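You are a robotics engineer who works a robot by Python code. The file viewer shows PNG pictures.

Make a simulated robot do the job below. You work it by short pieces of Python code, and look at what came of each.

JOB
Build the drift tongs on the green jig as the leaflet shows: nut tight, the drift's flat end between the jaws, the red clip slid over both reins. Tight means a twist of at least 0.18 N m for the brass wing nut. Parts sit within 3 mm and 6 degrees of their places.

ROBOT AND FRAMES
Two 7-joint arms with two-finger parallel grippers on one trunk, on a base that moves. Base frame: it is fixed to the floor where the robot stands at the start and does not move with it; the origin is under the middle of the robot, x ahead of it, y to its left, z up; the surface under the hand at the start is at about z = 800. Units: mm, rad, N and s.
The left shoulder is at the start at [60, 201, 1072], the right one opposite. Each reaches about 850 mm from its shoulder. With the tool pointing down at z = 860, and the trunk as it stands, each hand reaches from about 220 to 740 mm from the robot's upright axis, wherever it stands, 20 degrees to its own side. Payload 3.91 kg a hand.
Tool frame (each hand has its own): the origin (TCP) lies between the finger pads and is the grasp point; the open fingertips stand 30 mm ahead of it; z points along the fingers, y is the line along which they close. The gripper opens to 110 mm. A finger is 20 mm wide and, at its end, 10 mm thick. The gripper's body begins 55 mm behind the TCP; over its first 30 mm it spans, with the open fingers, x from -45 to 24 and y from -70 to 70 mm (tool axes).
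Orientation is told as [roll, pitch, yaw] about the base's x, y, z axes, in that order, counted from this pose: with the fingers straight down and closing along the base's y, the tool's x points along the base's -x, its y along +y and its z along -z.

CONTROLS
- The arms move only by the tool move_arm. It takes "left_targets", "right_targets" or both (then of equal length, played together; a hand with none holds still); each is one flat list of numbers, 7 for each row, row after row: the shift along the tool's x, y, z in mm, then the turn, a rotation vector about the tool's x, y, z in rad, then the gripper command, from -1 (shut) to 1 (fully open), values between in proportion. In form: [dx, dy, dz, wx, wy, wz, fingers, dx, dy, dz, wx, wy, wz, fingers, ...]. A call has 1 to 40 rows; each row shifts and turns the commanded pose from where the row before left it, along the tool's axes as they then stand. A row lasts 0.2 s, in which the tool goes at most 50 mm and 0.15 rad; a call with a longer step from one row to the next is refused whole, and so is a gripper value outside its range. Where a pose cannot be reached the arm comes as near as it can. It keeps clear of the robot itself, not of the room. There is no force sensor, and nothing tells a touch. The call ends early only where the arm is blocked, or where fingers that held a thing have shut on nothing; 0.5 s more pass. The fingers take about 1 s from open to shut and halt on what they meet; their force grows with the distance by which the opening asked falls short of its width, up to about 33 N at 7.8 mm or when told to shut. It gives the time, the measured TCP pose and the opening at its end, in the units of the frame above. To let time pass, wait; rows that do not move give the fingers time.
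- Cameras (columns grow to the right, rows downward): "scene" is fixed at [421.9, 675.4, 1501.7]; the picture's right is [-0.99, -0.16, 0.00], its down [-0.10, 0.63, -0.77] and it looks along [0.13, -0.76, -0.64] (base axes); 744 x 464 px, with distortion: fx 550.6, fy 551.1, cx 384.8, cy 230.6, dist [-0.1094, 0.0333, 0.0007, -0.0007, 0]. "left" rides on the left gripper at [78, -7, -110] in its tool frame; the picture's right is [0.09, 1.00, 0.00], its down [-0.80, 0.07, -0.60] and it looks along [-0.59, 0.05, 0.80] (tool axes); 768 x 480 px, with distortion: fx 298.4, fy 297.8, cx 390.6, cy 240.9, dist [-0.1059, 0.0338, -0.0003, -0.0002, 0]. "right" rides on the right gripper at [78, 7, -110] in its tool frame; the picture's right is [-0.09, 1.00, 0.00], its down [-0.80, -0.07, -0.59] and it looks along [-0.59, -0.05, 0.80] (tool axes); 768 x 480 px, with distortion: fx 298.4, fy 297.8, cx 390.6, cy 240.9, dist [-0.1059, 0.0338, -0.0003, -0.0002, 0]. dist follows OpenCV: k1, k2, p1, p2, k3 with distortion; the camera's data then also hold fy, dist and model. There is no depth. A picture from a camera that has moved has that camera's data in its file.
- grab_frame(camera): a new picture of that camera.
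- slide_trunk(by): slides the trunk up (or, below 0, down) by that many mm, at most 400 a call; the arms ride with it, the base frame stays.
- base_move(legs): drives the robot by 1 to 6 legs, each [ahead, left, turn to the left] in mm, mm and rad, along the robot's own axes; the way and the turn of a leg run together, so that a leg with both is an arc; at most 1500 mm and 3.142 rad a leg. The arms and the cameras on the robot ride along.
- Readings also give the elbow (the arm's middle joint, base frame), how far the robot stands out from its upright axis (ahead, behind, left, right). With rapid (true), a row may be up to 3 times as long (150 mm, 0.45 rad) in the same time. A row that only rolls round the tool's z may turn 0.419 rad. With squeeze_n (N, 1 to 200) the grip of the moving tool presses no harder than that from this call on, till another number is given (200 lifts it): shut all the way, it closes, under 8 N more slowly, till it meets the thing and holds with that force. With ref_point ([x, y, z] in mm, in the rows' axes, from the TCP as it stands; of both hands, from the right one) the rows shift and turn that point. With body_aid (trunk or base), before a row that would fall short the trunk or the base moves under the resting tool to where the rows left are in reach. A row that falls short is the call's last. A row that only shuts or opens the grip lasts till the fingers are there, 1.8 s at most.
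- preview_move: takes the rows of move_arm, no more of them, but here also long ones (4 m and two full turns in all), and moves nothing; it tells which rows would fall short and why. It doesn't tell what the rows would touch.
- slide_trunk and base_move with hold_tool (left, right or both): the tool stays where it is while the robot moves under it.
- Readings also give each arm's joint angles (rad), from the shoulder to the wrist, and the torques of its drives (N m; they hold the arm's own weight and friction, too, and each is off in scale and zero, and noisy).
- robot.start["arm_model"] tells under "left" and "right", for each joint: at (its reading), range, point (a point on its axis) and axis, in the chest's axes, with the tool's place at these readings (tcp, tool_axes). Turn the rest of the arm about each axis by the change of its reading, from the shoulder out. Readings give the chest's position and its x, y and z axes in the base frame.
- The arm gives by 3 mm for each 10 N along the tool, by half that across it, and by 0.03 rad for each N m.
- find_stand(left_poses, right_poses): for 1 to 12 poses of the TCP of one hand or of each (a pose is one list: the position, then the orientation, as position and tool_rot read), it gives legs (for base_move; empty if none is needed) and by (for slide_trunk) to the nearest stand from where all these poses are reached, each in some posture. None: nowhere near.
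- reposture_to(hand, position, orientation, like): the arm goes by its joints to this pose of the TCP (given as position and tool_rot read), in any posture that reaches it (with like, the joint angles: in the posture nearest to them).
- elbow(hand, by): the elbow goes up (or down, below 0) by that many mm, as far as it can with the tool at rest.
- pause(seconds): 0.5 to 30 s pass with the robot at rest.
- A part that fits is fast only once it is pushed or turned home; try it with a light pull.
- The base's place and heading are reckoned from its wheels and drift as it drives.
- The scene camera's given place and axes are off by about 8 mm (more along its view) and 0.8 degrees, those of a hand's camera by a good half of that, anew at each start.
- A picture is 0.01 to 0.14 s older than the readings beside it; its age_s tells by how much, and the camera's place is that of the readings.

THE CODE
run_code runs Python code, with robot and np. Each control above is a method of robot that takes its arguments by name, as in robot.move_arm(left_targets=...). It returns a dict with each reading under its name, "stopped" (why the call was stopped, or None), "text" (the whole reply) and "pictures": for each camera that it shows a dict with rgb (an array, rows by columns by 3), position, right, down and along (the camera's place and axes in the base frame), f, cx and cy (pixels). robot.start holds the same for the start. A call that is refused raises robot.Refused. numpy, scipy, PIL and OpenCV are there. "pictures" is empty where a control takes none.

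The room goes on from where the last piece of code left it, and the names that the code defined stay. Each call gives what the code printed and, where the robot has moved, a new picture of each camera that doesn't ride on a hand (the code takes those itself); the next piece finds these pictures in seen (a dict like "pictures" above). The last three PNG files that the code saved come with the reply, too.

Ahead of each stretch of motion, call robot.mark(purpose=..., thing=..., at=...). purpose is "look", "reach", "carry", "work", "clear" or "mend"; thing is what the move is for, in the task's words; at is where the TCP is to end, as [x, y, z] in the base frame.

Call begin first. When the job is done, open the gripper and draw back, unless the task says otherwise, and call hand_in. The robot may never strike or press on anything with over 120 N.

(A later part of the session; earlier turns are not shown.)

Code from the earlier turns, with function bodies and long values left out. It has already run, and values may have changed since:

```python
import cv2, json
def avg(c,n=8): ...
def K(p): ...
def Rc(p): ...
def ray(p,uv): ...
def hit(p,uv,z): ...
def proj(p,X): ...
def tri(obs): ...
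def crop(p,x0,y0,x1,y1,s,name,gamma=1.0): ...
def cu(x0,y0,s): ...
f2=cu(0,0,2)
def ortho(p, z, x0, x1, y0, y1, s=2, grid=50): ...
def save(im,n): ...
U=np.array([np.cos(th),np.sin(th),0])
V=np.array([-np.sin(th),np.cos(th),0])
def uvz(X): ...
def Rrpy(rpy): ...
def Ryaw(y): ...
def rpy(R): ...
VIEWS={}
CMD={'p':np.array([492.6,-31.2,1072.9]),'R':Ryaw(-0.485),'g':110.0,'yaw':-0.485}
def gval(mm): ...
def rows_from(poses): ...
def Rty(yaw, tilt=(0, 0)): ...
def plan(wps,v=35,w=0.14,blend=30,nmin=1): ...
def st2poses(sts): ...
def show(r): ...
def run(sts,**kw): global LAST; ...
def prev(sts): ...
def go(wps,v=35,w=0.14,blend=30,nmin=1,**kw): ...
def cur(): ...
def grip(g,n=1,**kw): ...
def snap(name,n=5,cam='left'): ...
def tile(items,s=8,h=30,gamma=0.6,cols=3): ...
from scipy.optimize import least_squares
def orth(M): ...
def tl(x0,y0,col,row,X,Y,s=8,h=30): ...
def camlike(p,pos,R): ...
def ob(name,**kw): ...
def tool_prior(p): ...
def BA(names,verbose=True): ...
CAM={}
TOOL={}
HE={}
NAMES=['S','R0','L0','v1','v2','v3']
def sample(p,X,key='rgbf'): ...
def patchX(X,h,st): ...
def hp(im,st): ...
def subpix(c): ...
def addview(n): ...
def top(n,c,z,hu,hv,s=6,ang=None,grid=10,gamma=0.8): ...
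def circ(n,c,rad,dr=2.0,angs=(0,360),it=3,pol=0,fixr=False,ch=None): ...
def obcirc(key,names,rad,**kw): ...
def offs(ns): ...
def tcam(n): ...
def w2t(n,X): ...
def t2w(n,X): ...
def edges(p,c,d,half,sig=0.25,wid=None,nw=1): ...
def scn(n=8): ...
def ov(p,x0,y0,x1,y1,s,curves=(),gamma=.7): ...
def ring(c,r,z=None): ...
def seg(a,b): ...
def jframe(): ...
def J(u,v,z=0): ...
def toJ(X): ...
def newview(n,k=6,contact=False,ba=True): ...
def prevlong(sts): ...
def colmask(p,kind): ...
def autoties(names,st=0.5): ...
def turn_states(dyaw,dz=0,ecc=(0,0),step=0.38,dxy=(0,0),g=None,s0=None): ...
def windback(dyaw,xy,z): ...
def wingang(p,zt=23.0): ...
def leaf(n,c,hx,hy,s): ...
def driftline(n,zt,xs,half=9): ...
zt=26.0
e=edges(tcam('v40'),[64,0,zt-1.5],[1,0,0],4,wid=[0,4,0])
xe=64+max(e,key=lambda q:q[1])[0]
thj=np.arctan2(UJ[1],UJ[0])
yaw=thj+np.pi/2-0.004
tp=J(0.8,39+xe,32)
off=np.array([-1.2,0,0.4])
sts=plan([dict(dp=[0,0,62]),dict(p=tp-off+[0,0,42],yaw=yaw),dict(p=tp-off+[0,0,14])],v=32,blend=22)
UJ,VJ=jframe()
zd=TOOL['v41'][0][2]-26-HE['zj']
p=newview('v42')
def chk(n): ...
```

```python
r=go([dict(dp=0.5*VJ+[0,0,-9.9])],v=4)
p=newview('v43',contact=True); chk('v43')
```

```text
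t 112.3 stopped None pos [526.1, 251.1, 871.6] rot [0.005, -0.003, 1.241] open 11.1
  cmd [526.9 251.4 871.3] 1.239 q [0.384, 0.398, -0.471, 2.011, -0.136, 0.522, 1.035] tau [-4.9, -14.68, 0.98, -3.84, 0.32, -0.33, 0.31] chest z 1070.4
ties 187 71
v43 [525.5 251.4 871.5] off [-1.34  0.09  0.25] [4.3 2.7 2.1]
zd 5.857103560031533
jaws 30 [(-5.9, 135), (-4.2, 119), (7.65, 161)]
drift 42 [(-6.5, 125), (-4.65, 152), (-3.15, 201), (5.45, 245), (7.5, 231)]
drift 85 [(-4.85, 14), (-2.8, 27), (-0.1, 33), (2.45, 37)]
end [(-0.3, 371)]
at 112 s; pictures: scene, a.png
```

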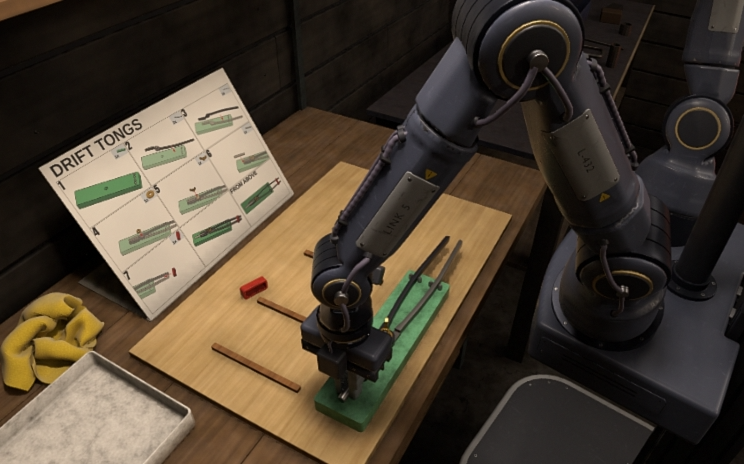

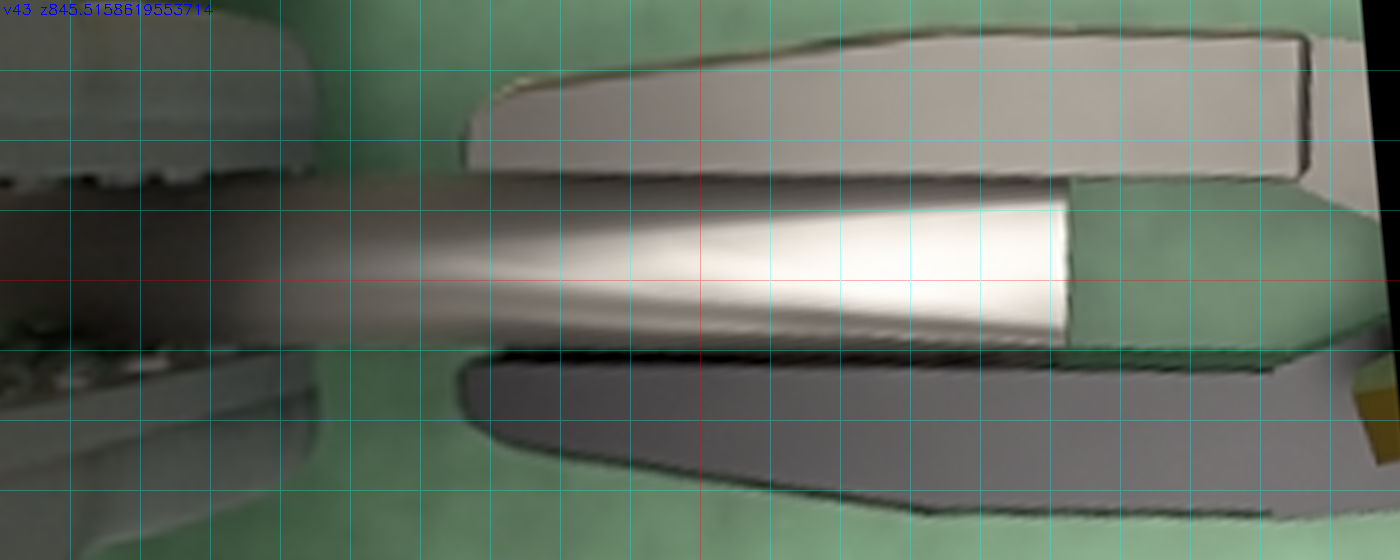

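```python
# fit a rounded box to the clip's red silhouettes
def redmask(p):
    f=p['rgbf']; return np.clip(((f[...,0]+4)/(f[...,1]+4)-1.45)/0.35,0,1).astype(np.float32)
def clip_pts(q,n=7):
    cx,cy,a,L,T,Hh,rr=q; ax=np.array([np.cos(a),np.sin(a),0]); ay=np.array([-np.sin(a),np.cos(a),0]); P=[]
    for sy in(-1,1):
        for sz in(-1,1):
            for t in np.linspace(0,np.pi/2,n):
                for sx in(-1,1): P.append(np.array([cx,cy,HE['zs']+Hh/2+sz*(Hh/2-rr+rr*np.sin(t))])+sx*T/2*ax+sy*(L/2-rr+rr*np.cos(t))*ay)
    return np.array(P)
c0=675.3*U+298.8*V
dirs=np.stack([np.cos(np.linspace(0,2*np.pi,72,endpoint=False)),np.sin(np.linspace(0,2*np.pi,72,endpoint=False))],1)
def support(p,c):
    m=cv2.resize(redmask(p),None,fx=4,fy=4,interpolation=cv2.INTER_LINEAR)>0.5
    cs,_=cv2.findContours(m.astype(np.uint8),cv2.RETR_EXTERNAL,cv2.CHAIN_APPROX_NONE); uv=proj(p,c)
    cs=[(k[:,0]+.5)/4-.5 for k in cs if cv2.contourArea(k)>1500]; k=min(cs,key=lambda k:np.linalg.norm(k.mean(0)-uv))
    return (k@dirs.T).max(0)
cn=['v2','v3','v4','v6','v9','v38','v39','S']; sup={n:support(CAM[n],np.r_[c0[:2],825]) for n in cn}
f=least_squares(lambda q:np.concatenate([(proj(CAM[n],clip_pts(q[:7]))@dirs.T).max(0)+q[7]-sup[n] for n in cn]),[c0[0],c0[1],-0.71,48,14,21,4,0],loss='soft_l1',f_scale=.5)
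CQ=f.x[:7]; print(f.x.round(3),np.std(f.fun))
ca=CQ[2]; cax=np.array([np.cos(ca),np.sin(ca),0]); cay=np.array([-np.sin(ca),np.cos(ca),0]); cc=np.array([CQ[0],CQ[1],HE['zs']+CQ[5]/2])
def face(n,side,s=13):
    B,Aa=np.meshgrid(14-(np.arange(28*s)+.5)/s,28-(np.arange(56*s)+.5)/s,indexing='ij')
    im=sample(CAM[n],cc+side*CQ[4]/2*cax+Aa[...,None]*cay+B[...,None]*np.array([0,0,1.]))[0]
    im=(255*(np.clip(im,0,255)/255)**.6).astype(np.uint8); o=im.copy()
    for t in range(-25,26,5): cv2.line(o,(int((28-t)*s),0),(int((28-t)*s),28*s),(0,255,255),1)
    for t in range(-10,11,5): cv2.line(o,(0,int((14-t)*s)),(56*s,int((14-t)*s)),(0,255,255),1)
    return cv2.addWeighted(im,.8,o,.2,0)
save(np.vstack([np.hstack([face('v4',-1),face('v39',1)]),np.hstack([face('v6',-1),face('v38',1)]),np.hstack([face('v9',-1),face('v4',1)])]),'b.png')
```

```text
[735.699  66.748  -0.698  46.966  13.537  21.105   4.115  -0.072] 0.3752557590812993
at 112 s; pictures: b.png
```

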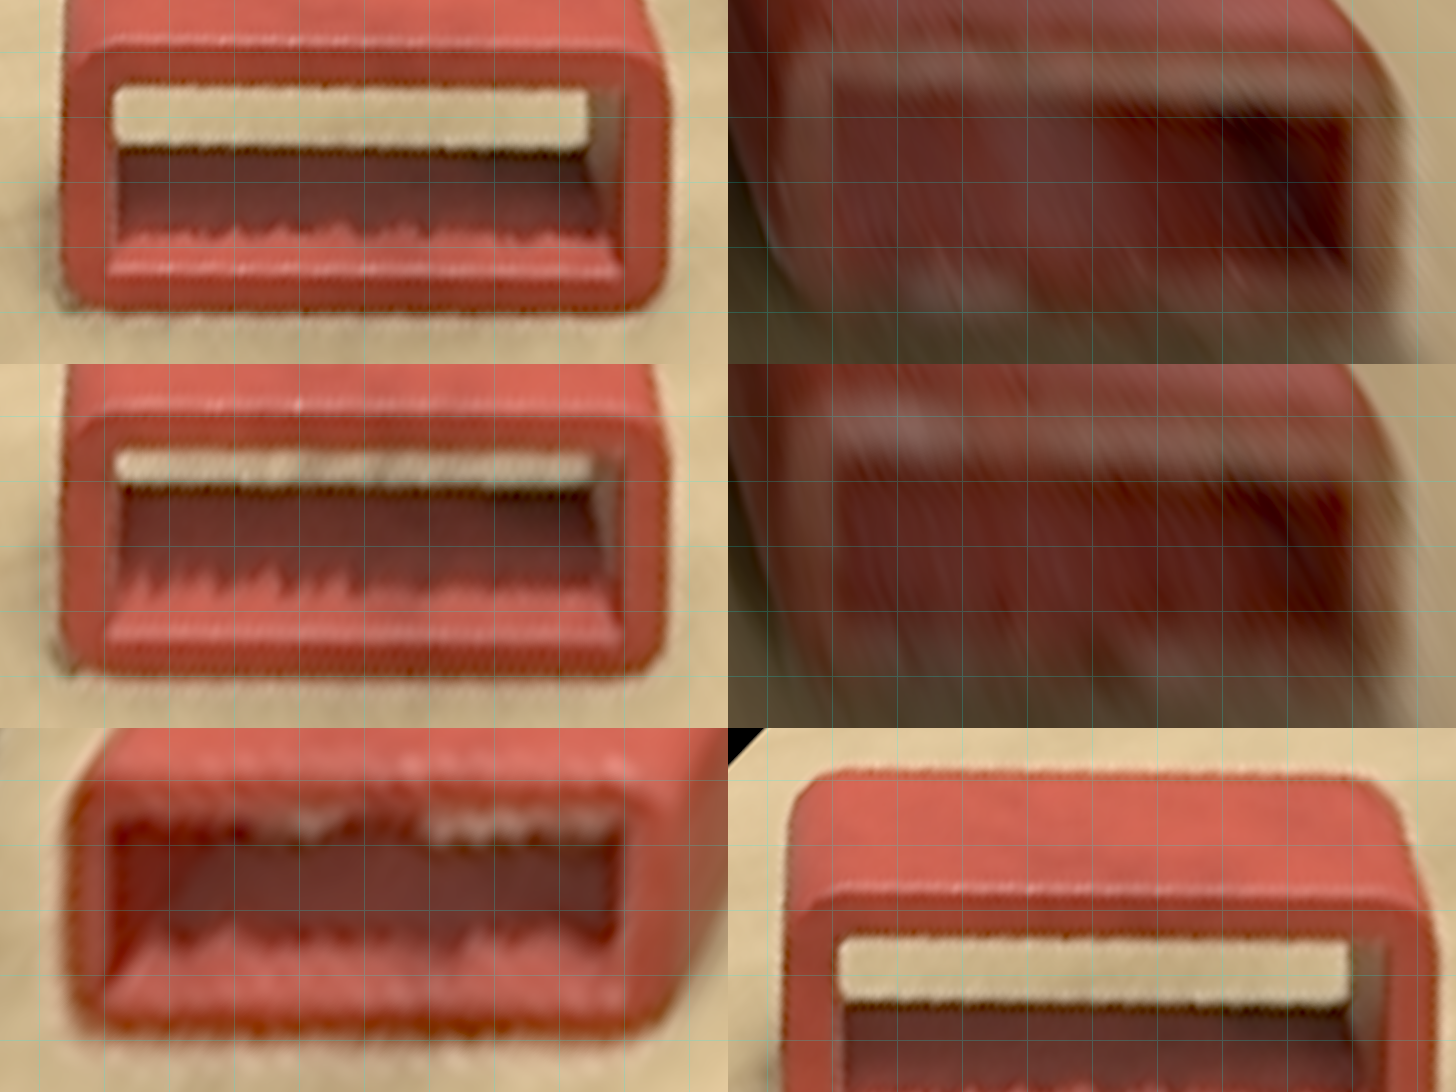

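```python
robot.mark(purpose='clear',thing='drift',at=(CMD['p']+[0,0,40]).tolist())
r=grip(24)
p=snap('v44'); addview('v44'); crop(p,250,0,580,260,3,'b.png',gamma=.8)
gp=np.r_[cc[:2],HE['zs']+32.5]; off=np.array([-2.2,-0.2,0.6])
robot.mark(purpose='reach',thing='red clip',at=gp.tolist())
sts=plan([dict(dp=[0,0,48]),dict(p=gp-off+[0,0,72],yaw=ca,g=62),dict(p=gp-off+[0,0,32])],blend=18,v=36); prev(sts)
r=run(sts)
p=newview('v45'); crop(p,0,0,768,480,2,'a.png',gamma=.8)
S7=scn(); crop(S7,320,300,430,420,8,'c.png',gamma=.7)
```

```text
t 113.0 stopped None pos [526.3, 250.3, 871.0] rot [0.006, -0.003, 1.241] open 24.3
  cmd [526.9 251.4 871.3] 1.239 q [0.384, 0.4, -0.471, 2.011, -0.136, 0.522, 1.035] tau [-3.29, -16.29, 0.58, -2.86, 0.12, -0.14, 0.2] chest z 1070.3
every row is in reach
t 117.1 stopped None pos [734.4, 67.6, 877.6] rot [0.002, 0.002, -0.698] open 61.9
  cmd [737.9  66.9 878.5] -0.698 q [0.344, 0.88, 0.037, 1.159, -0.426, 1.03, -0.328] tau [-8.46, -25.72, 2.74, -6.07, 0.17, 0.06, 0.21] chest z 1072.3
ties 189 72
v45 [735.7  67.6 877.2] off [-2.22  0.61 -1.34] [ 2.3 -0.4  0.2]
at 117 s; pictures: scene, b.png, a.png, c.png
```

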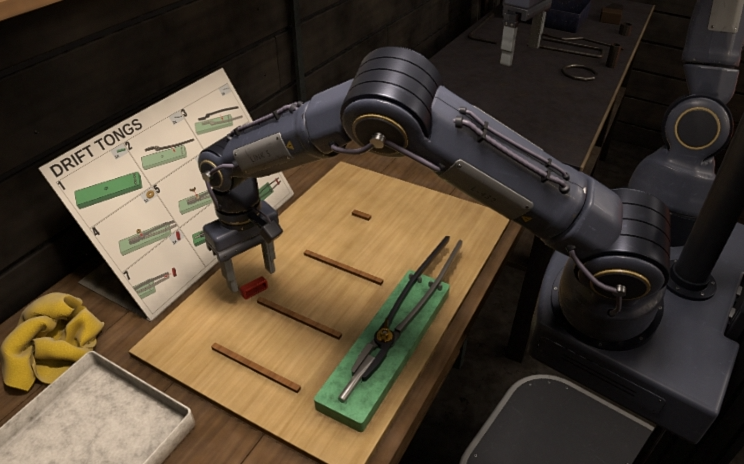

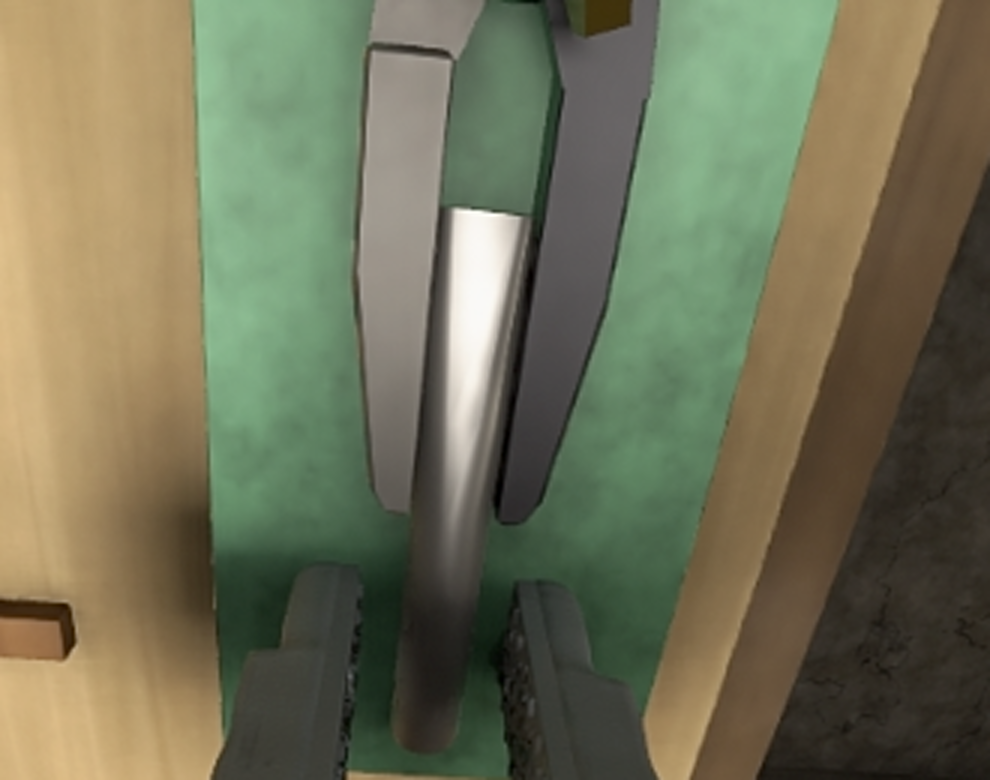

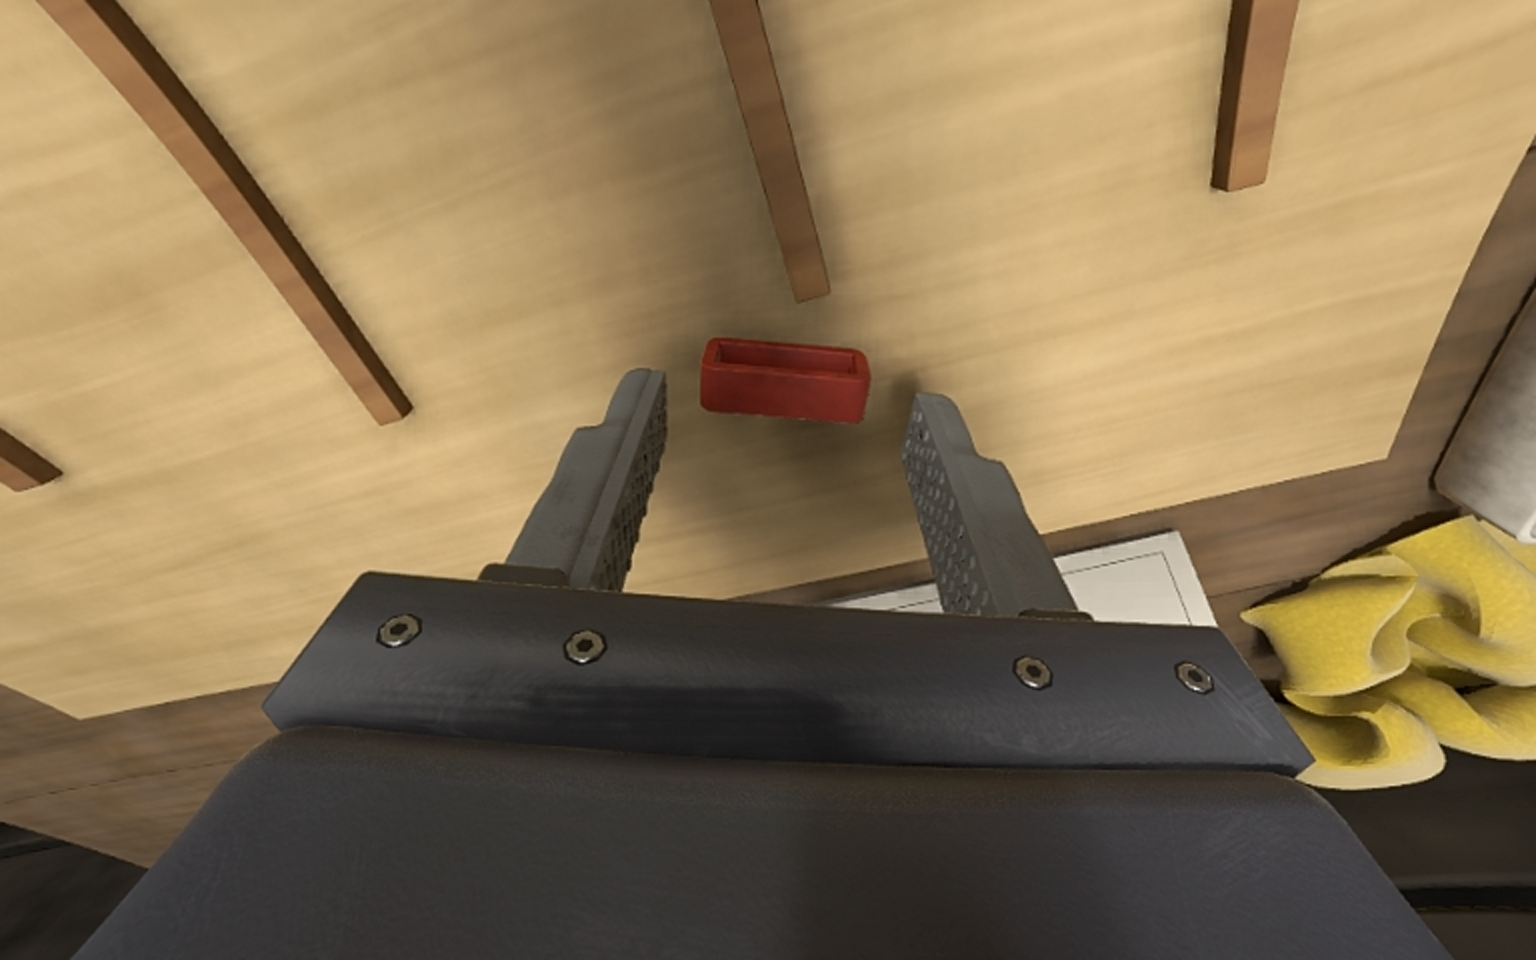

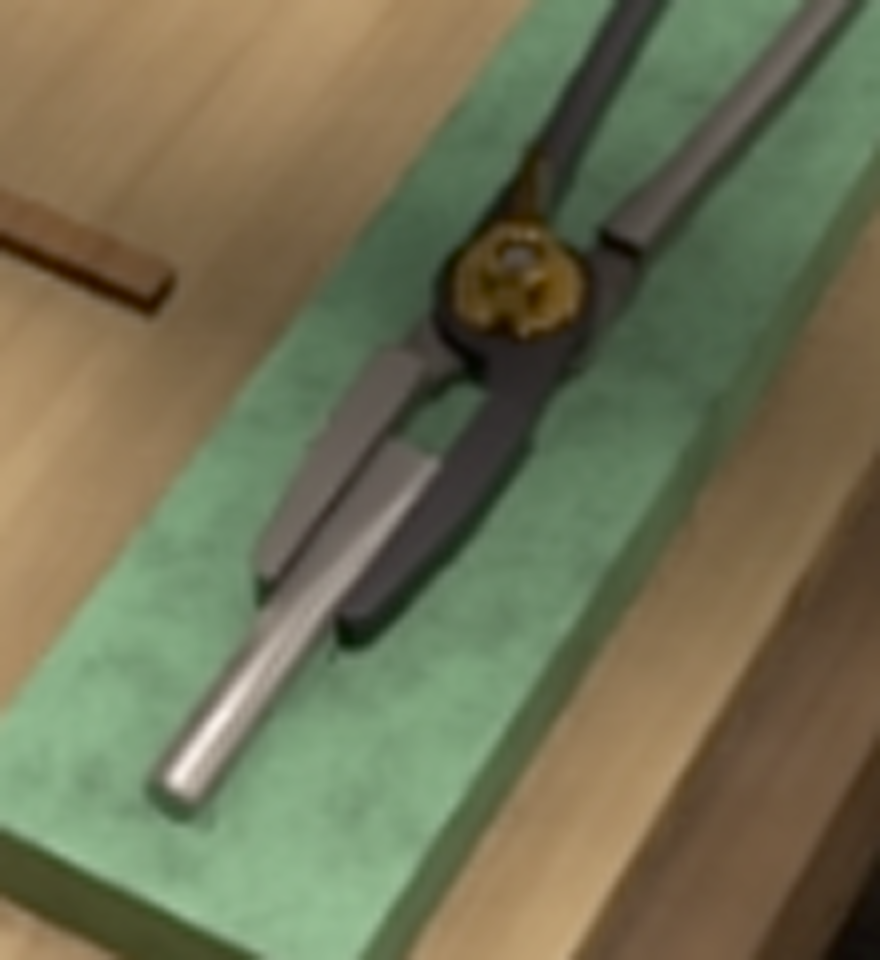

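```python
ob('sheetFL',v45=f2(1388,459)); ob('sheetFR',v45=f2(79,719)); ob('lfBL',v45=f2(1179,531)); BA(NAMES,False); offs(['v45'])
def fitclip(n,q0):
    s_=support(CAM[n],np.r_[q0[:2],825])
    f=least_squares(lambda q:(proj(CAM[n],clip_pts(np.r_[q,CQ[3:]]))@dirs.T).max(0)-s_,q0[:3],loss='soft_l1',f_scale=.5); return f.x,np.std(f.fun)
q,e=fitclip('v45',CQ); print(q,e)
off=TOOL['v45'][0]-VIEWS['v45']['cmd']['p']
r=go([dict(p=np.r_[q[:2],HE['zs']+32.5]-off,yaw=(q[2]+ca)/2,g=57)],v=16)
p=newview('v46'); q,e=fitclip('v46',CQ); print(q,e,w2t('v46',np.r_[q[:2],HE['zs']+CQ[5]/2]),rpy(TOOL['v46'][1]))
crop(p,300,130,490,270,7,'a.png',gamma=.7)
```

```text
v45 [735.7  67.6 877.2] off [-2.18  0.61 -1.37] [2.4 0.1 0.2]
[735.69833062  66.57154536  -0.69775991] 0.26947699692153
t 118.3 stopped None pos [736.6, 66.9, 847.8] rot [0.002, 0.003, -0.698] open 58.6
  cmd [737.9  66.  848.5] -0.698 q [0.356, 0.934, 0.028, 1.152, -0.431, 0.979, -0.325] tau [-8.61, -27.12, 2.37, -5.2, 0.06, -0.11, 0.23] chest z 1072.3
ties 195 70
v46 [736.2  66.3 847.8] off [-1.7   0.3  -0.75] [2.4 1.3 0.1]
[735.63299379  66.70598423  -0.70222377] 0.8128846913210794 [ 0.65005871 -0.03594752 22.52653577] [ 0.00101184  0.00249839 -0.69773005]
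at 118 s; pictures: scene, a.png
```

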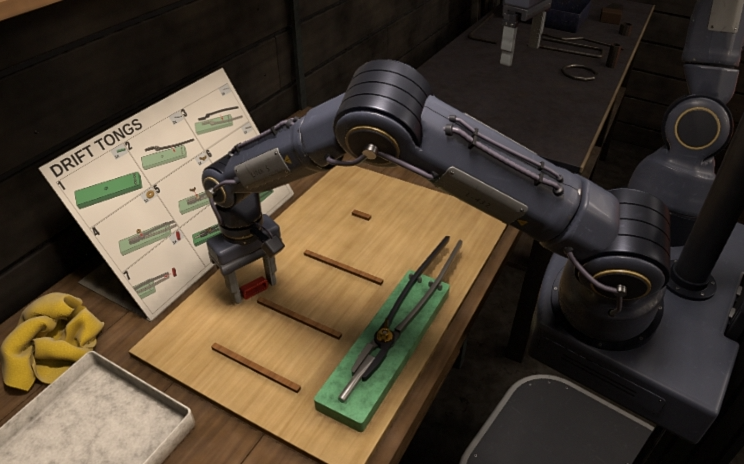

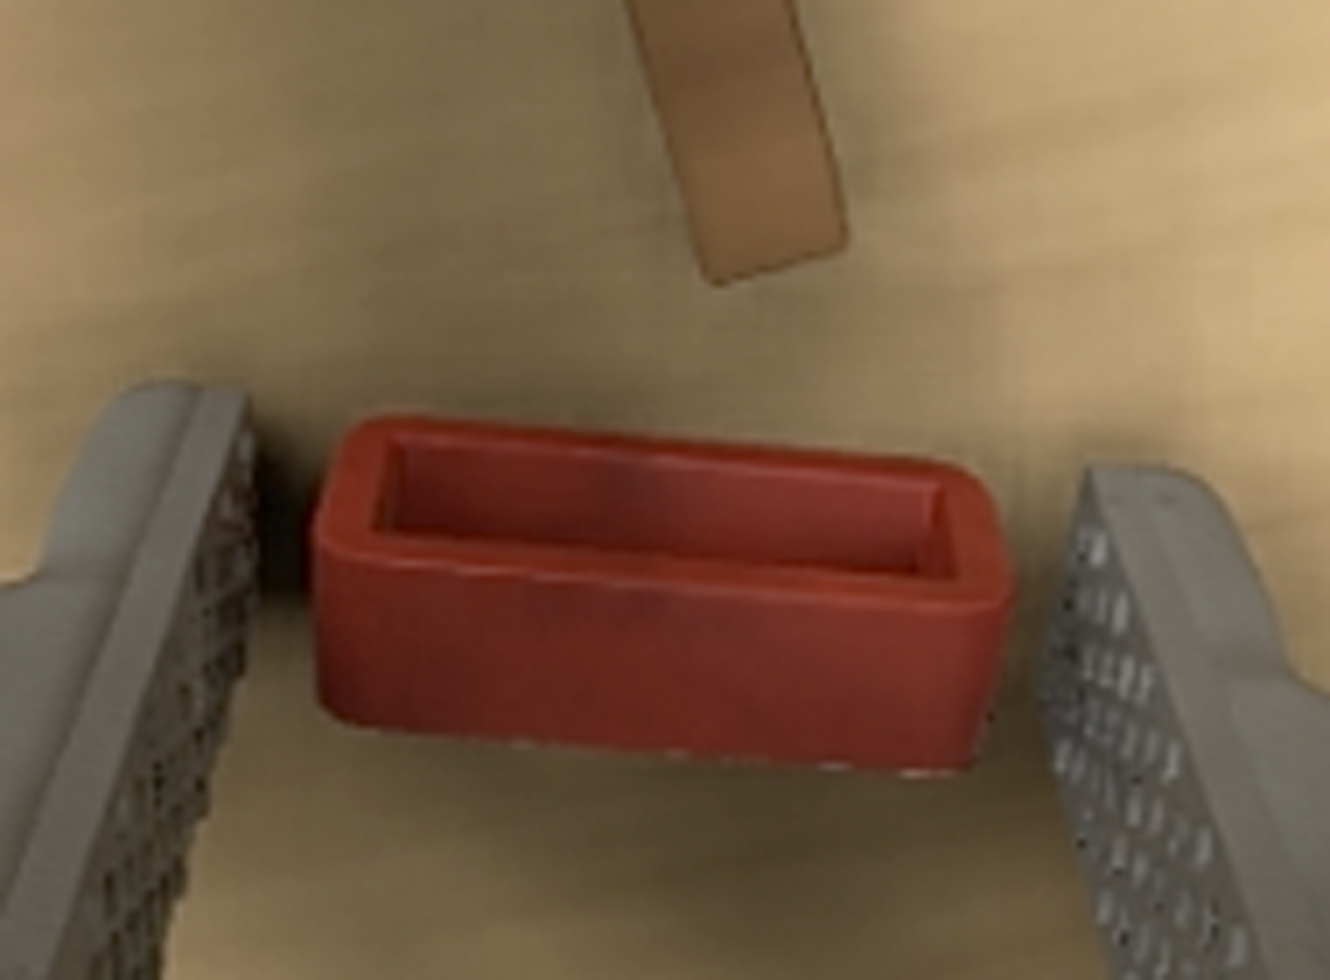

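```python
r=grip(0)
p=snap('v47')
UJ,VJ=jframe(); thj=np.arctan2(UJ[1],UJ[0]); yaw=thj-np.pi/2; ct_=np.array([0.65,0,22.5])
off=np.array([-0.8,0,0.6])
robot.mark(purpose='carry',thing='red clip',at=J(-0.6,-240.6,28.5).tolist())
sts=plan([dict(dp=[0,0,55]),dict(p=J(0,-300,62)-off,yaw=yaw),dict(p=J(-0.6,-296,28.5)-off),dict(p=J(-0.6,-284,28.5)-off)],blend=25,v=38); print(len(sts)); prev(sts)
print(toJ(sts[-6:,:3]+off))
r=run(sts)
p=newview('v48'); crop(p,0,0,768,480,2,'a.png',gamma=.8)
print(toJ(t2w('v48',ct_)))
S8=scn(); crop(S8,400,200,500,300,9,'c.png',gamma=.7)
```

```text
t 119.5 stopped None pos [736.1, 66.1, 847.8] rot [-0.002, 0.007, -0.699] open 46.3
  cmd [737.9  66.  848.5] -0.698 q [0.354, 0.935, 0.028, 1.147, -0.429, 0.986, -0.325] tau [-8.4, -26.39, 2.57, -5.46, 0.1, -0.12, 0.22] chest z 1072.3
15
every row is in reach
[[  71.28 -219.35   62.67]
 [  47.3  -246.48   62.45]
 [  23.32 -273.62   62.22]
 [   0.92 -297.66   52.64]
 [  -0.57 -293.27   30.08]
 [  -0.6  -284.     28.5 ]]
t 123.0 stopped None pos [397.8, -115.7, 866.5] rot [-0.002, -0.004, -1.896] open 46.3
  cmd [ 400.4 -115.7  867.6] -1.895 q [-0.22, 0.738, 0.201, 2.098, -0.841, 0.628, -0.267] tau [-5.27, -16.59, 2.98, -2.57, 0.21, 0.08, 0.22] chest z 1072.4
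ties 202 71
v48 [ 398.  -115.2  866.7] off [-2.4   0.45 -0.83] [-3.   2.9 -2. ]
[  -2.32 -283.5     4.6 ]
at 123 s; pictures: scene, a.png, c.png
```

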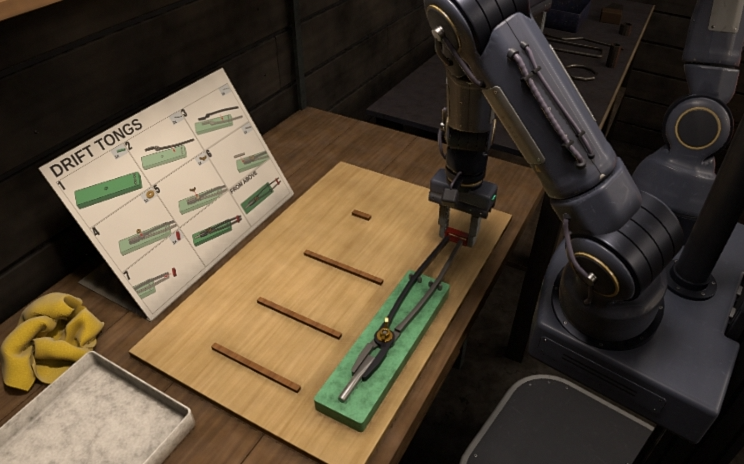

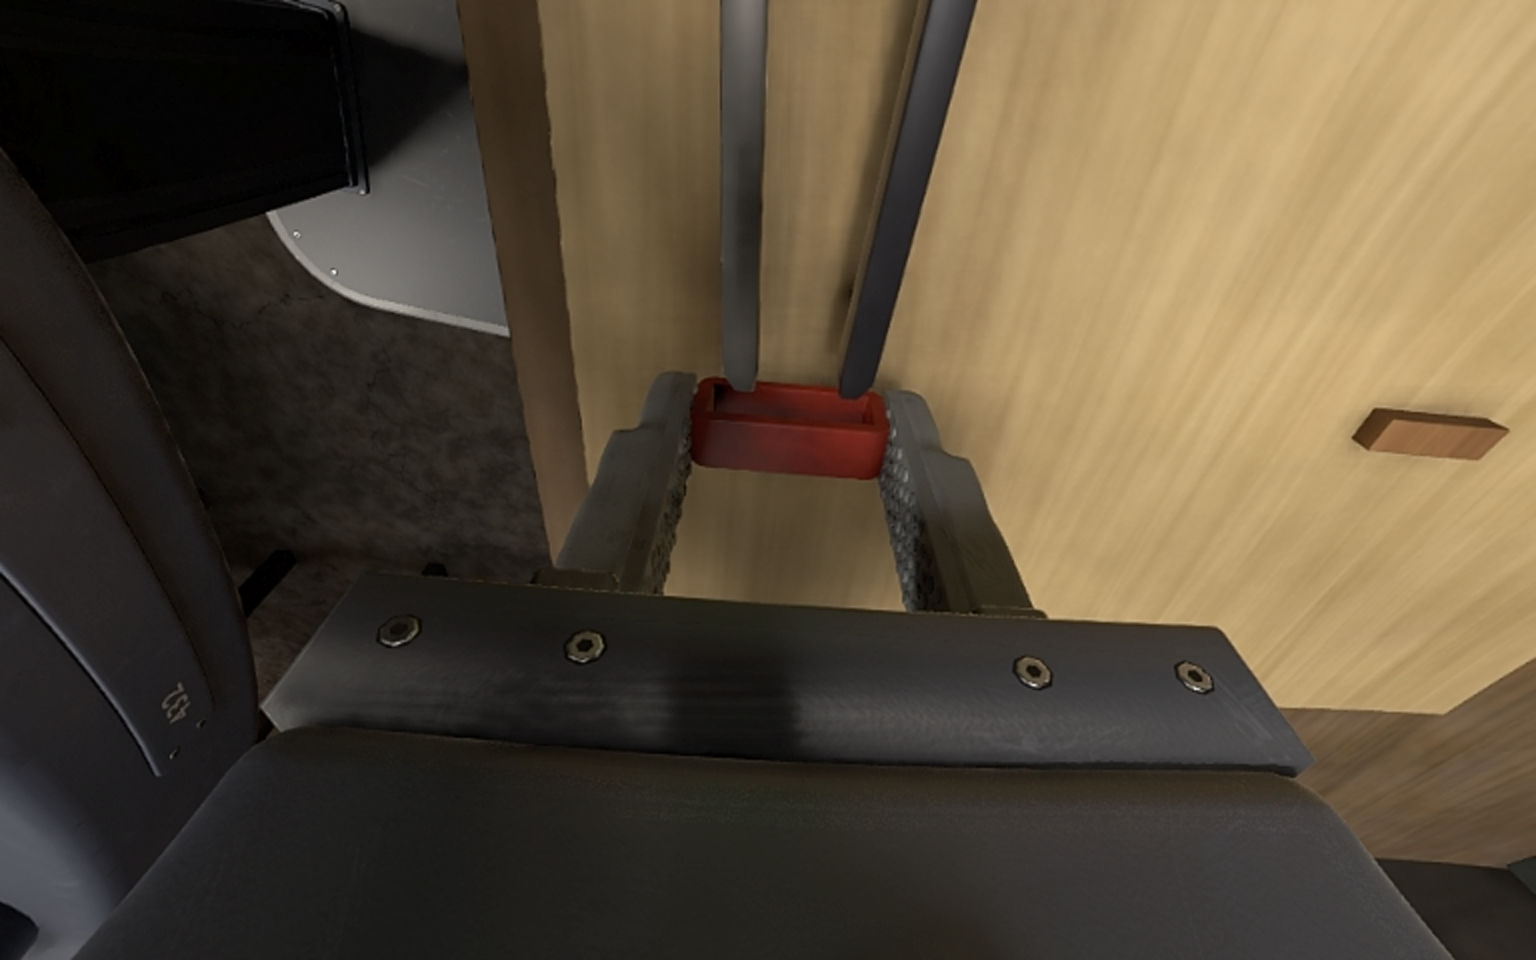

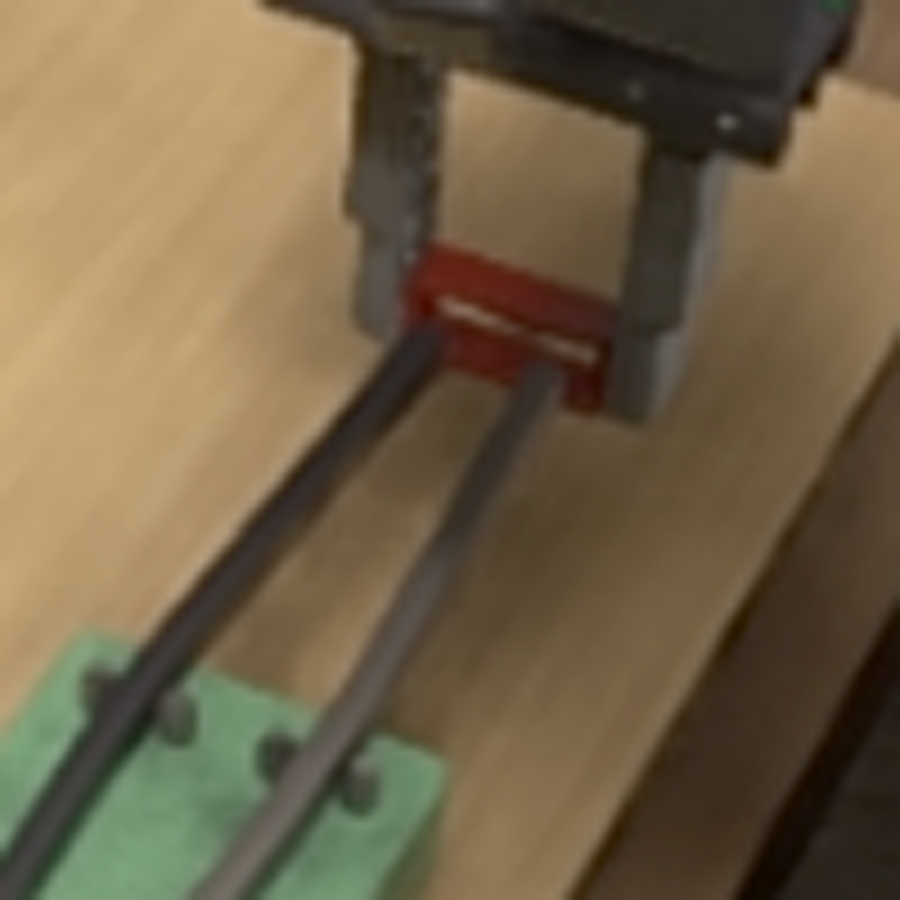

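```python
ob('sheetFR',v48=f2(1449,714)); BA(NAMES,False); offs(['v48']); UJ,VJ=jframe()
print(toJ(t2w('v48',ct_)))
for v in (-205,-220,-233,-247,-260): print(v,edges(CAM['v48'],J(0,v,11.5),UJ,25,wid=1.5*VJ))
print('tips',edges(CAM['v48'],J(-14,-270,10),VJ,5,wid=.5*UJ),edges(CAM['v48'],J(12.5,-270,10),VJ,5,wid=.5*UJ))
for n in ('v46','v47','v48'):
    print(n,'top far edge',edges(tcam(n),[-6.3,0,12],[1,0,0],3,wid=[0,6,0]),'bottom near edge',edges(tcam(n),[7.6,0,33],[1,0,0],2,wid=[0,4,0]))
# rein tip height from side views
def reinbox(u,zs): return [seg(J(u,-270,z),J(u+np.sign(u)*2,-235,z)) for z in zs]
c22=cu(580,190,8)
for nm_,uv22,uv48 in (('grey',c22(618,280),f2(743,391)),('black',c22(273,427),f2(851,398))):
    X,e=tri([(CAM['v22'],uv22),(CAM['v48'],uv48)]); print(nm_,toJ(X),e)
save(top('v48',J(0,-250),HE['zj']+11.5,35,50,s=13,ang=thj,gamma=.7,grid=5),'a.png')
```

```text
v48 [ 398.  -115.2  866.8] off [-2.4   0.47 -0.77] [-2.7  3.1 -2.2]
[  -2.28 -283.48    4.66]
-205 [(-21.75, 79), (-13.7, 88), (12.05, 67), (19.2, 223)]
-220 [(-13.0, 107), (18.2, 217)]
-233 [(-12.5, 120), (17.3, 203)]
-247 [(-11.9, 90), (7.0, 76), (8.45, 45), (16.35, 173)]
-260 [(-11.05, 115), (7.6, 44), (15.5, 157)]
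tips [(-1.45, 39)] [(-3.8, 9), (-0.75, 35)]
v46 top far edge [(0.3, 18)] bottom near edge [(-1.65, 33), (-0.25, 54)]
v47 top far edge [(-0.05, 14), (0.85, 24)] bottom near edge [(-1.35, 39), (0.05, 52)]
v48 top far edge [(0.45, 34)] bottom near edge [(-1.35, 31), (0.1, 44)]
grey [ -13.44 -270.99   10.33] [0.56, 0.56]
black [  11.33 -270.88    9.69] [0.36, 0.36]
at 123 s; pictures: a.png
```

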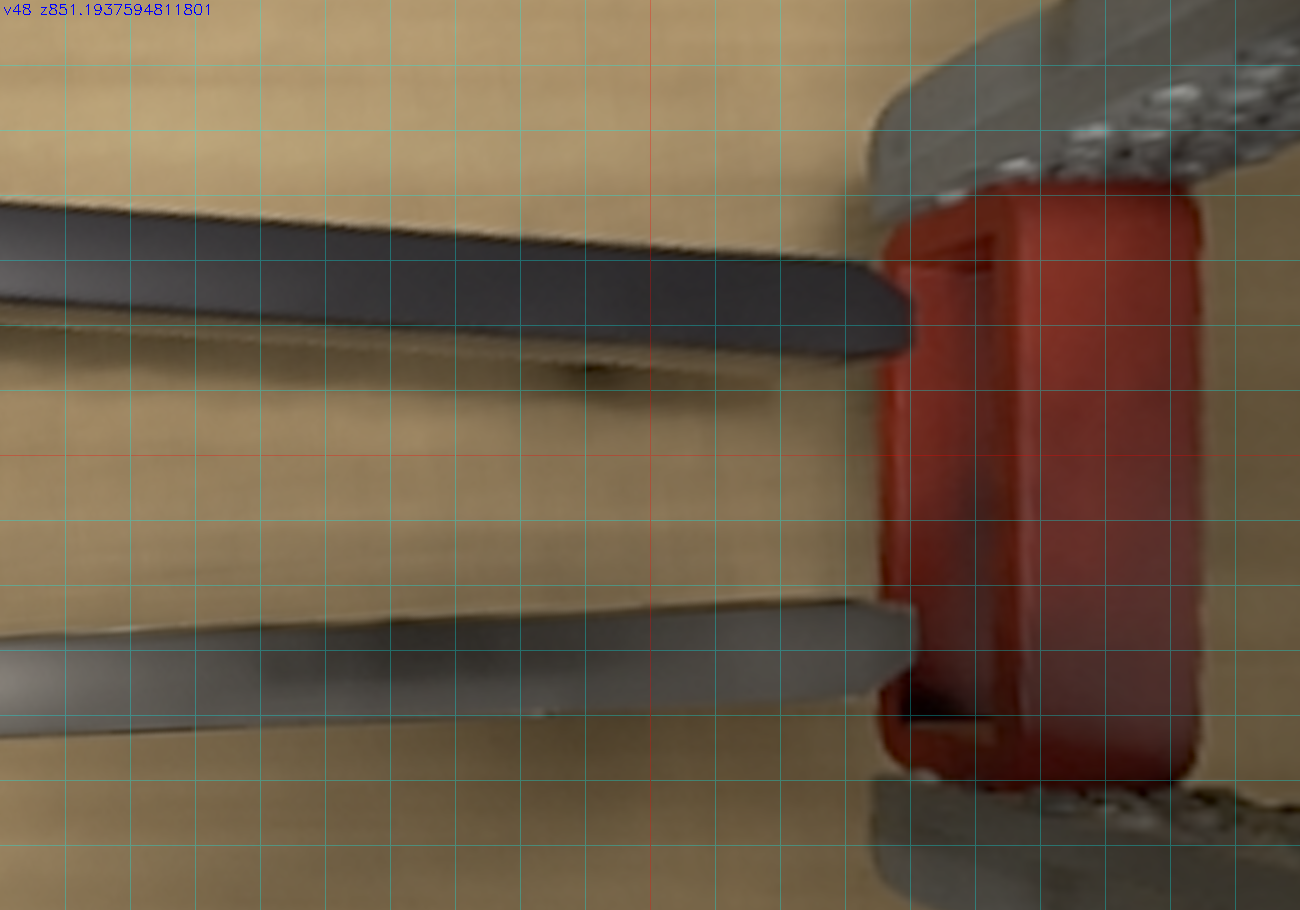

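```python
robot.mark(purpose='work',thing='red clip',at=J(-1.4,-241,28.5).tolist())
r=go([dict(dp=0.85*UJ+3*VJ+[0,0,1.35]),dict(dp=10*VJ)],v=4,blend=1.5)
p=newview('v49'); print(toJ(t2w('v49',ct_)))
for v in (-205,-233): print(v,edges(CAM['v49'],J(0,v,11.5),UJ,25,wid=1.5*VJ))
save(top('v49',J(0,-240),HE['zj']+11.5,35,60,s=12,ang=thj,gamma=.7,grid=5),'a.png')
```

```text
t 124.4 stopped None pos [401.9, -105.1, 869.0] rot [-0.004, -0.004, -1.896] open 46.3
  cmd [ 405.4 -103.6  868.9] -1.895 q [-0.192, 0.714, 0.197, 2.115, -0.843, 0.627, -0.293] tau [-5.37, -17.45, 2.67, -2.28, 0.04, -0.14, 0.17] chest z 1072.4
ties 205 70
v49 [ 403.  -104.7  868.8] off [-2.34 -1.1  -0.11] [-1.7  3.7 -1.6]
[  -0.9  -271.92    6.63]
-205 [(-13.95, 87), (19.05, 215)]
-233 [(-12.6, 61), (7.75, 64), (9.2, 45), (17.1, 179)]
at 124 s; pictures: scene, a.png
```

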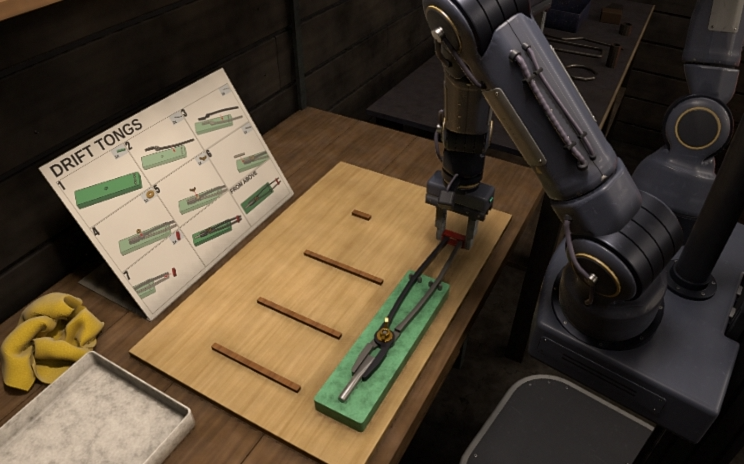

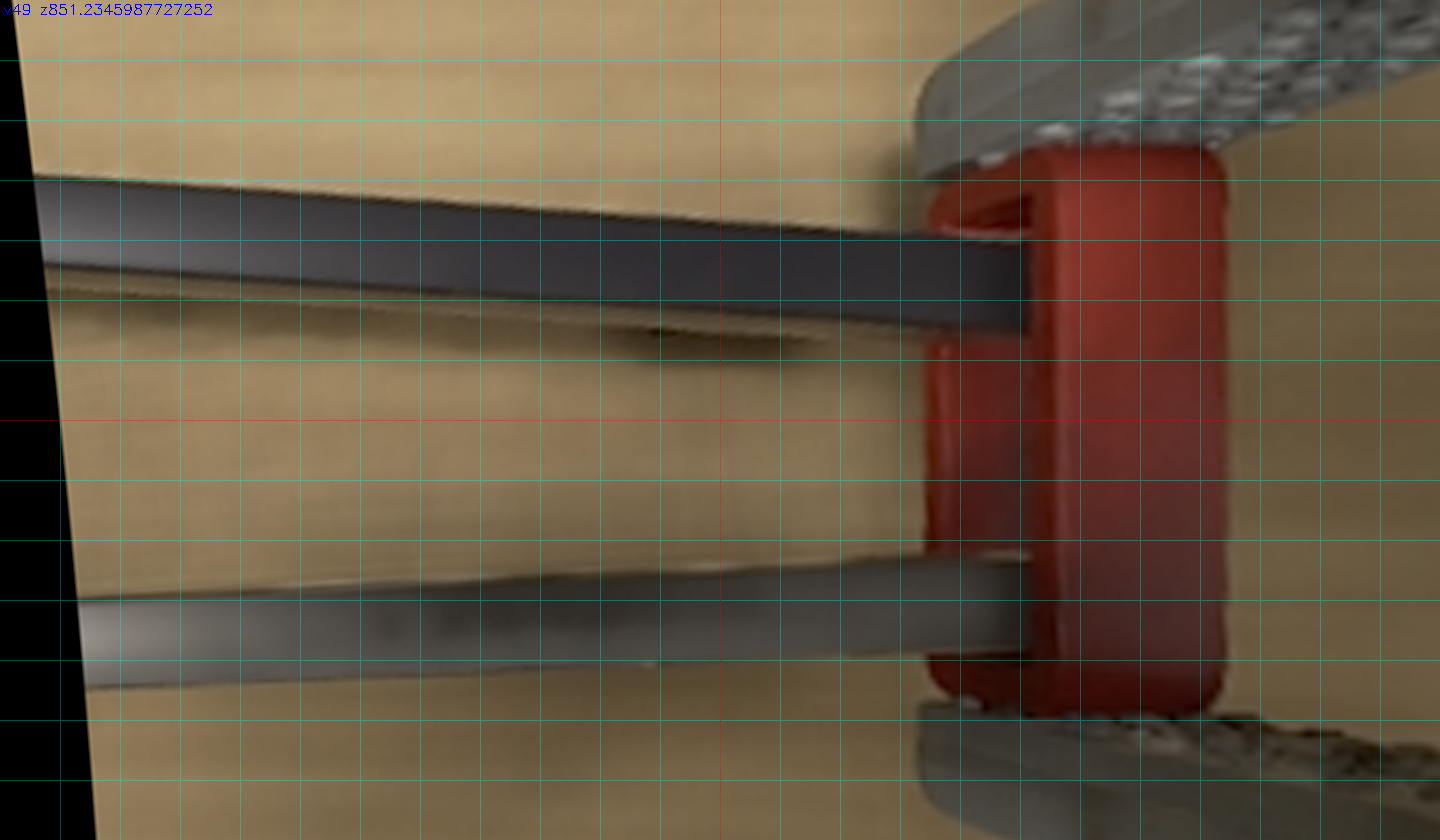

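```python
r=go([dict(dp=-0.7*UJ+5*VJ+[0,0,-0.6]),dict(dp=25.7*VJ)],v=6,blend=3)
def clipchk(n):
    print('clip',toJ(t2w(n,ct_)))
    for v in (-190,-205): print(v,edges(CAM[n],J(0,v,11.5),UJ,25,wid=1.5*VJ))
    print('tips',edges(CAM[n],J(-14,-270,10),VJ,5,wid=.5*UJ),edges(CAM[n],J(10.5,-270,10),VJ,5,wid=.5*UJ))
    print('top far edge',edges(tcam(n),[-6.3,0,12],[1,0,0],3,wid=[0,6,0]),'bottom near edge',edges(tcam(n),[7.6,0,33],[1,0,0],2,wid=[0,4,0]))
    save(top(n,J(0,-225),HE['zj']+11.5,35,65,s=12,ang=thj,gamma=.7,grid=5),'a.png')
p=newview('v50',contact=True); clipchk('v50')
```

```text
t 126.3 stopped None pos [413.7, -74.8, 869.2] rot [-0.004, -0.004, -1.896] open 46.3
  cmd [414.5 -74.3 868.3] -1.895 q [-0.124, 0.661, 0.178, 2.168, -0.86, 0.599, -0.354] tau [-5.26, -16.7, 2.62, -2.01, 0.01, -0.15, 0.19] chest z 1072.4
ties 211 71
v50 [413.1 -75.1 868.2] off [-1.38 -0.76 -0.13] [-3.1  4.8 -0.7]
clip [  -0.82 -240.63    6.03]
-190 [(-14.55, 86), (20.1, 216)]
-205 [(-13.85, 69), (9.55, 94), (19.1, 210)]
tips [(-1.45, 60)] [(-1.15, 62)]
top far edge [(0.5, 47)] bottom near edge [(-1.4, 22), (0.15, 35)]
at 126 s; pictures: scene, a.png
```

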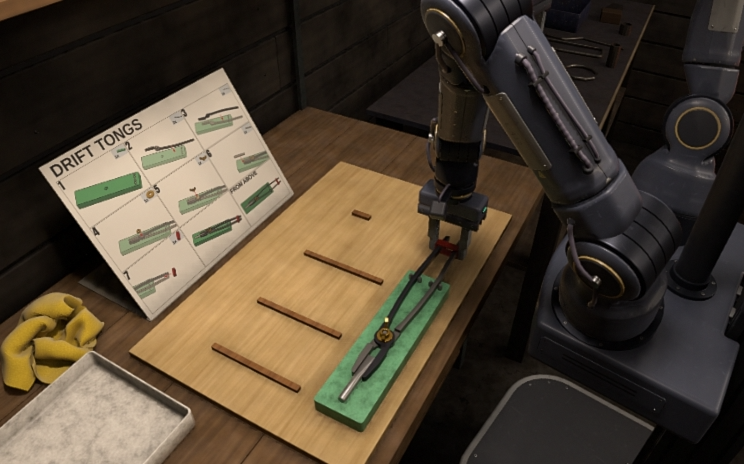

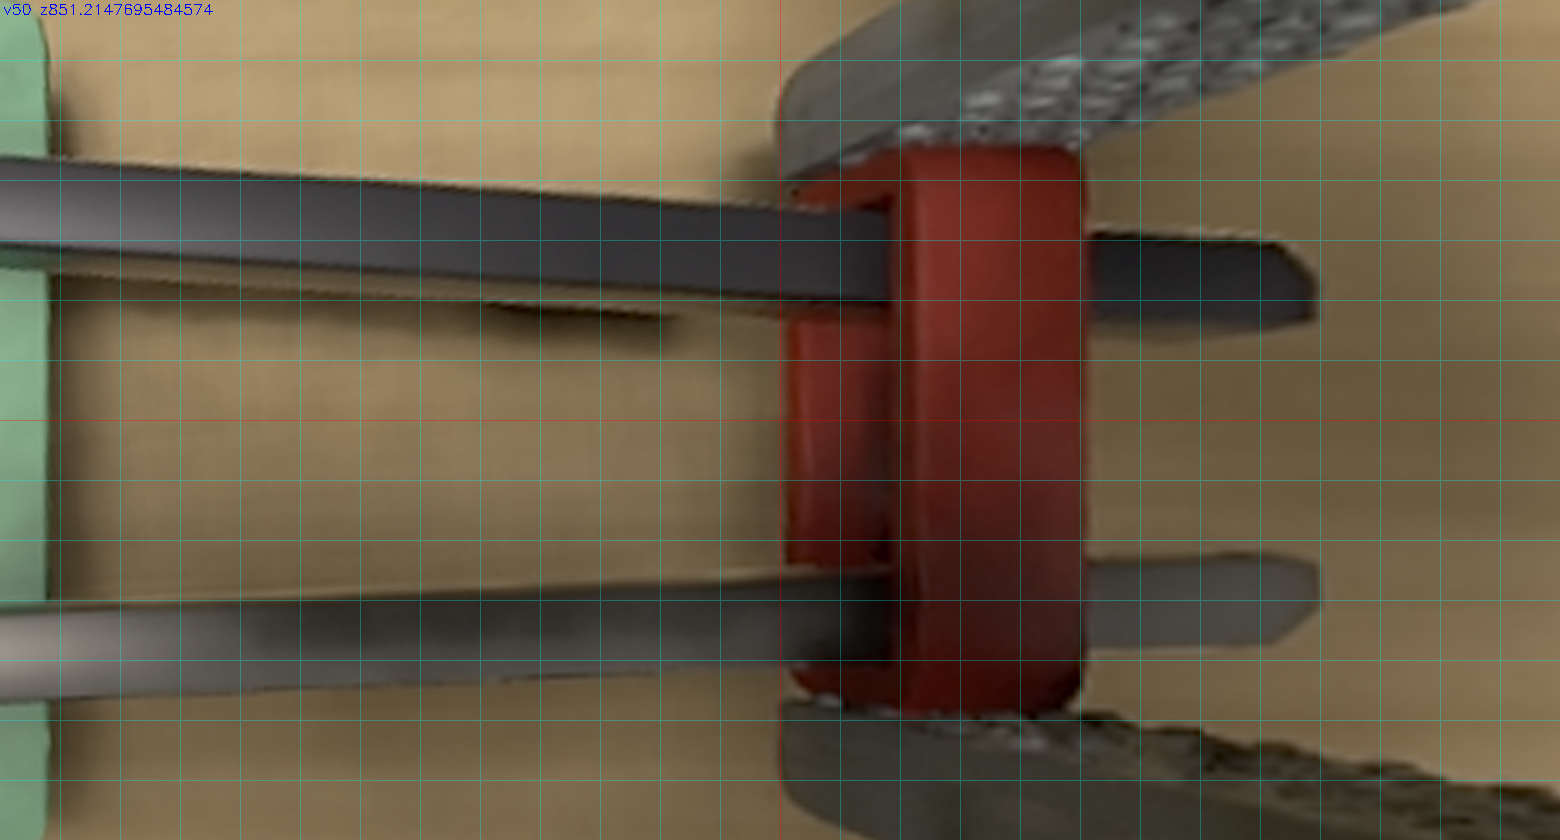

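```python
r=go([dict(dp=1.8*VJ-0.3*UJ)],v=1.5)
p=newview('v51',contact=True); clipchk('v51')
```

```text
t 127.0 stopped None pos [412.2, -73.5, 869.4] rot [-0.002, -0.004, -1.896] open 46.3
  cmd [414.8 -72.5 868.3] -1.895 q [-0.124, 0.658, 0.176, 2.173, -0.862, 0.595, -0.353] tau [-4.84, -16.61, 2.5, -1.66, 0.14, -0.01, 0.22] chest z 1072.4
ties 210 71
v51 [412.5 -74.1 868.7] off [-2.32 -1.55  0.35] [-4.4  4.1 -1.4]
clip [  -1.72 -239.91    6.44]
-190 [(-14.45, 81), (20.1, 203)]
-205 [(-13.85, 82), (9.45, 97), (19.1, 197)]
tips [(-1.6, 38)] [(-1.05, 65)]
top far edge [(0.5, 45)] bottom near edge [(-1.35, 21), (0.1, 32)]
at 127 s; pictures: scene, a.png
```

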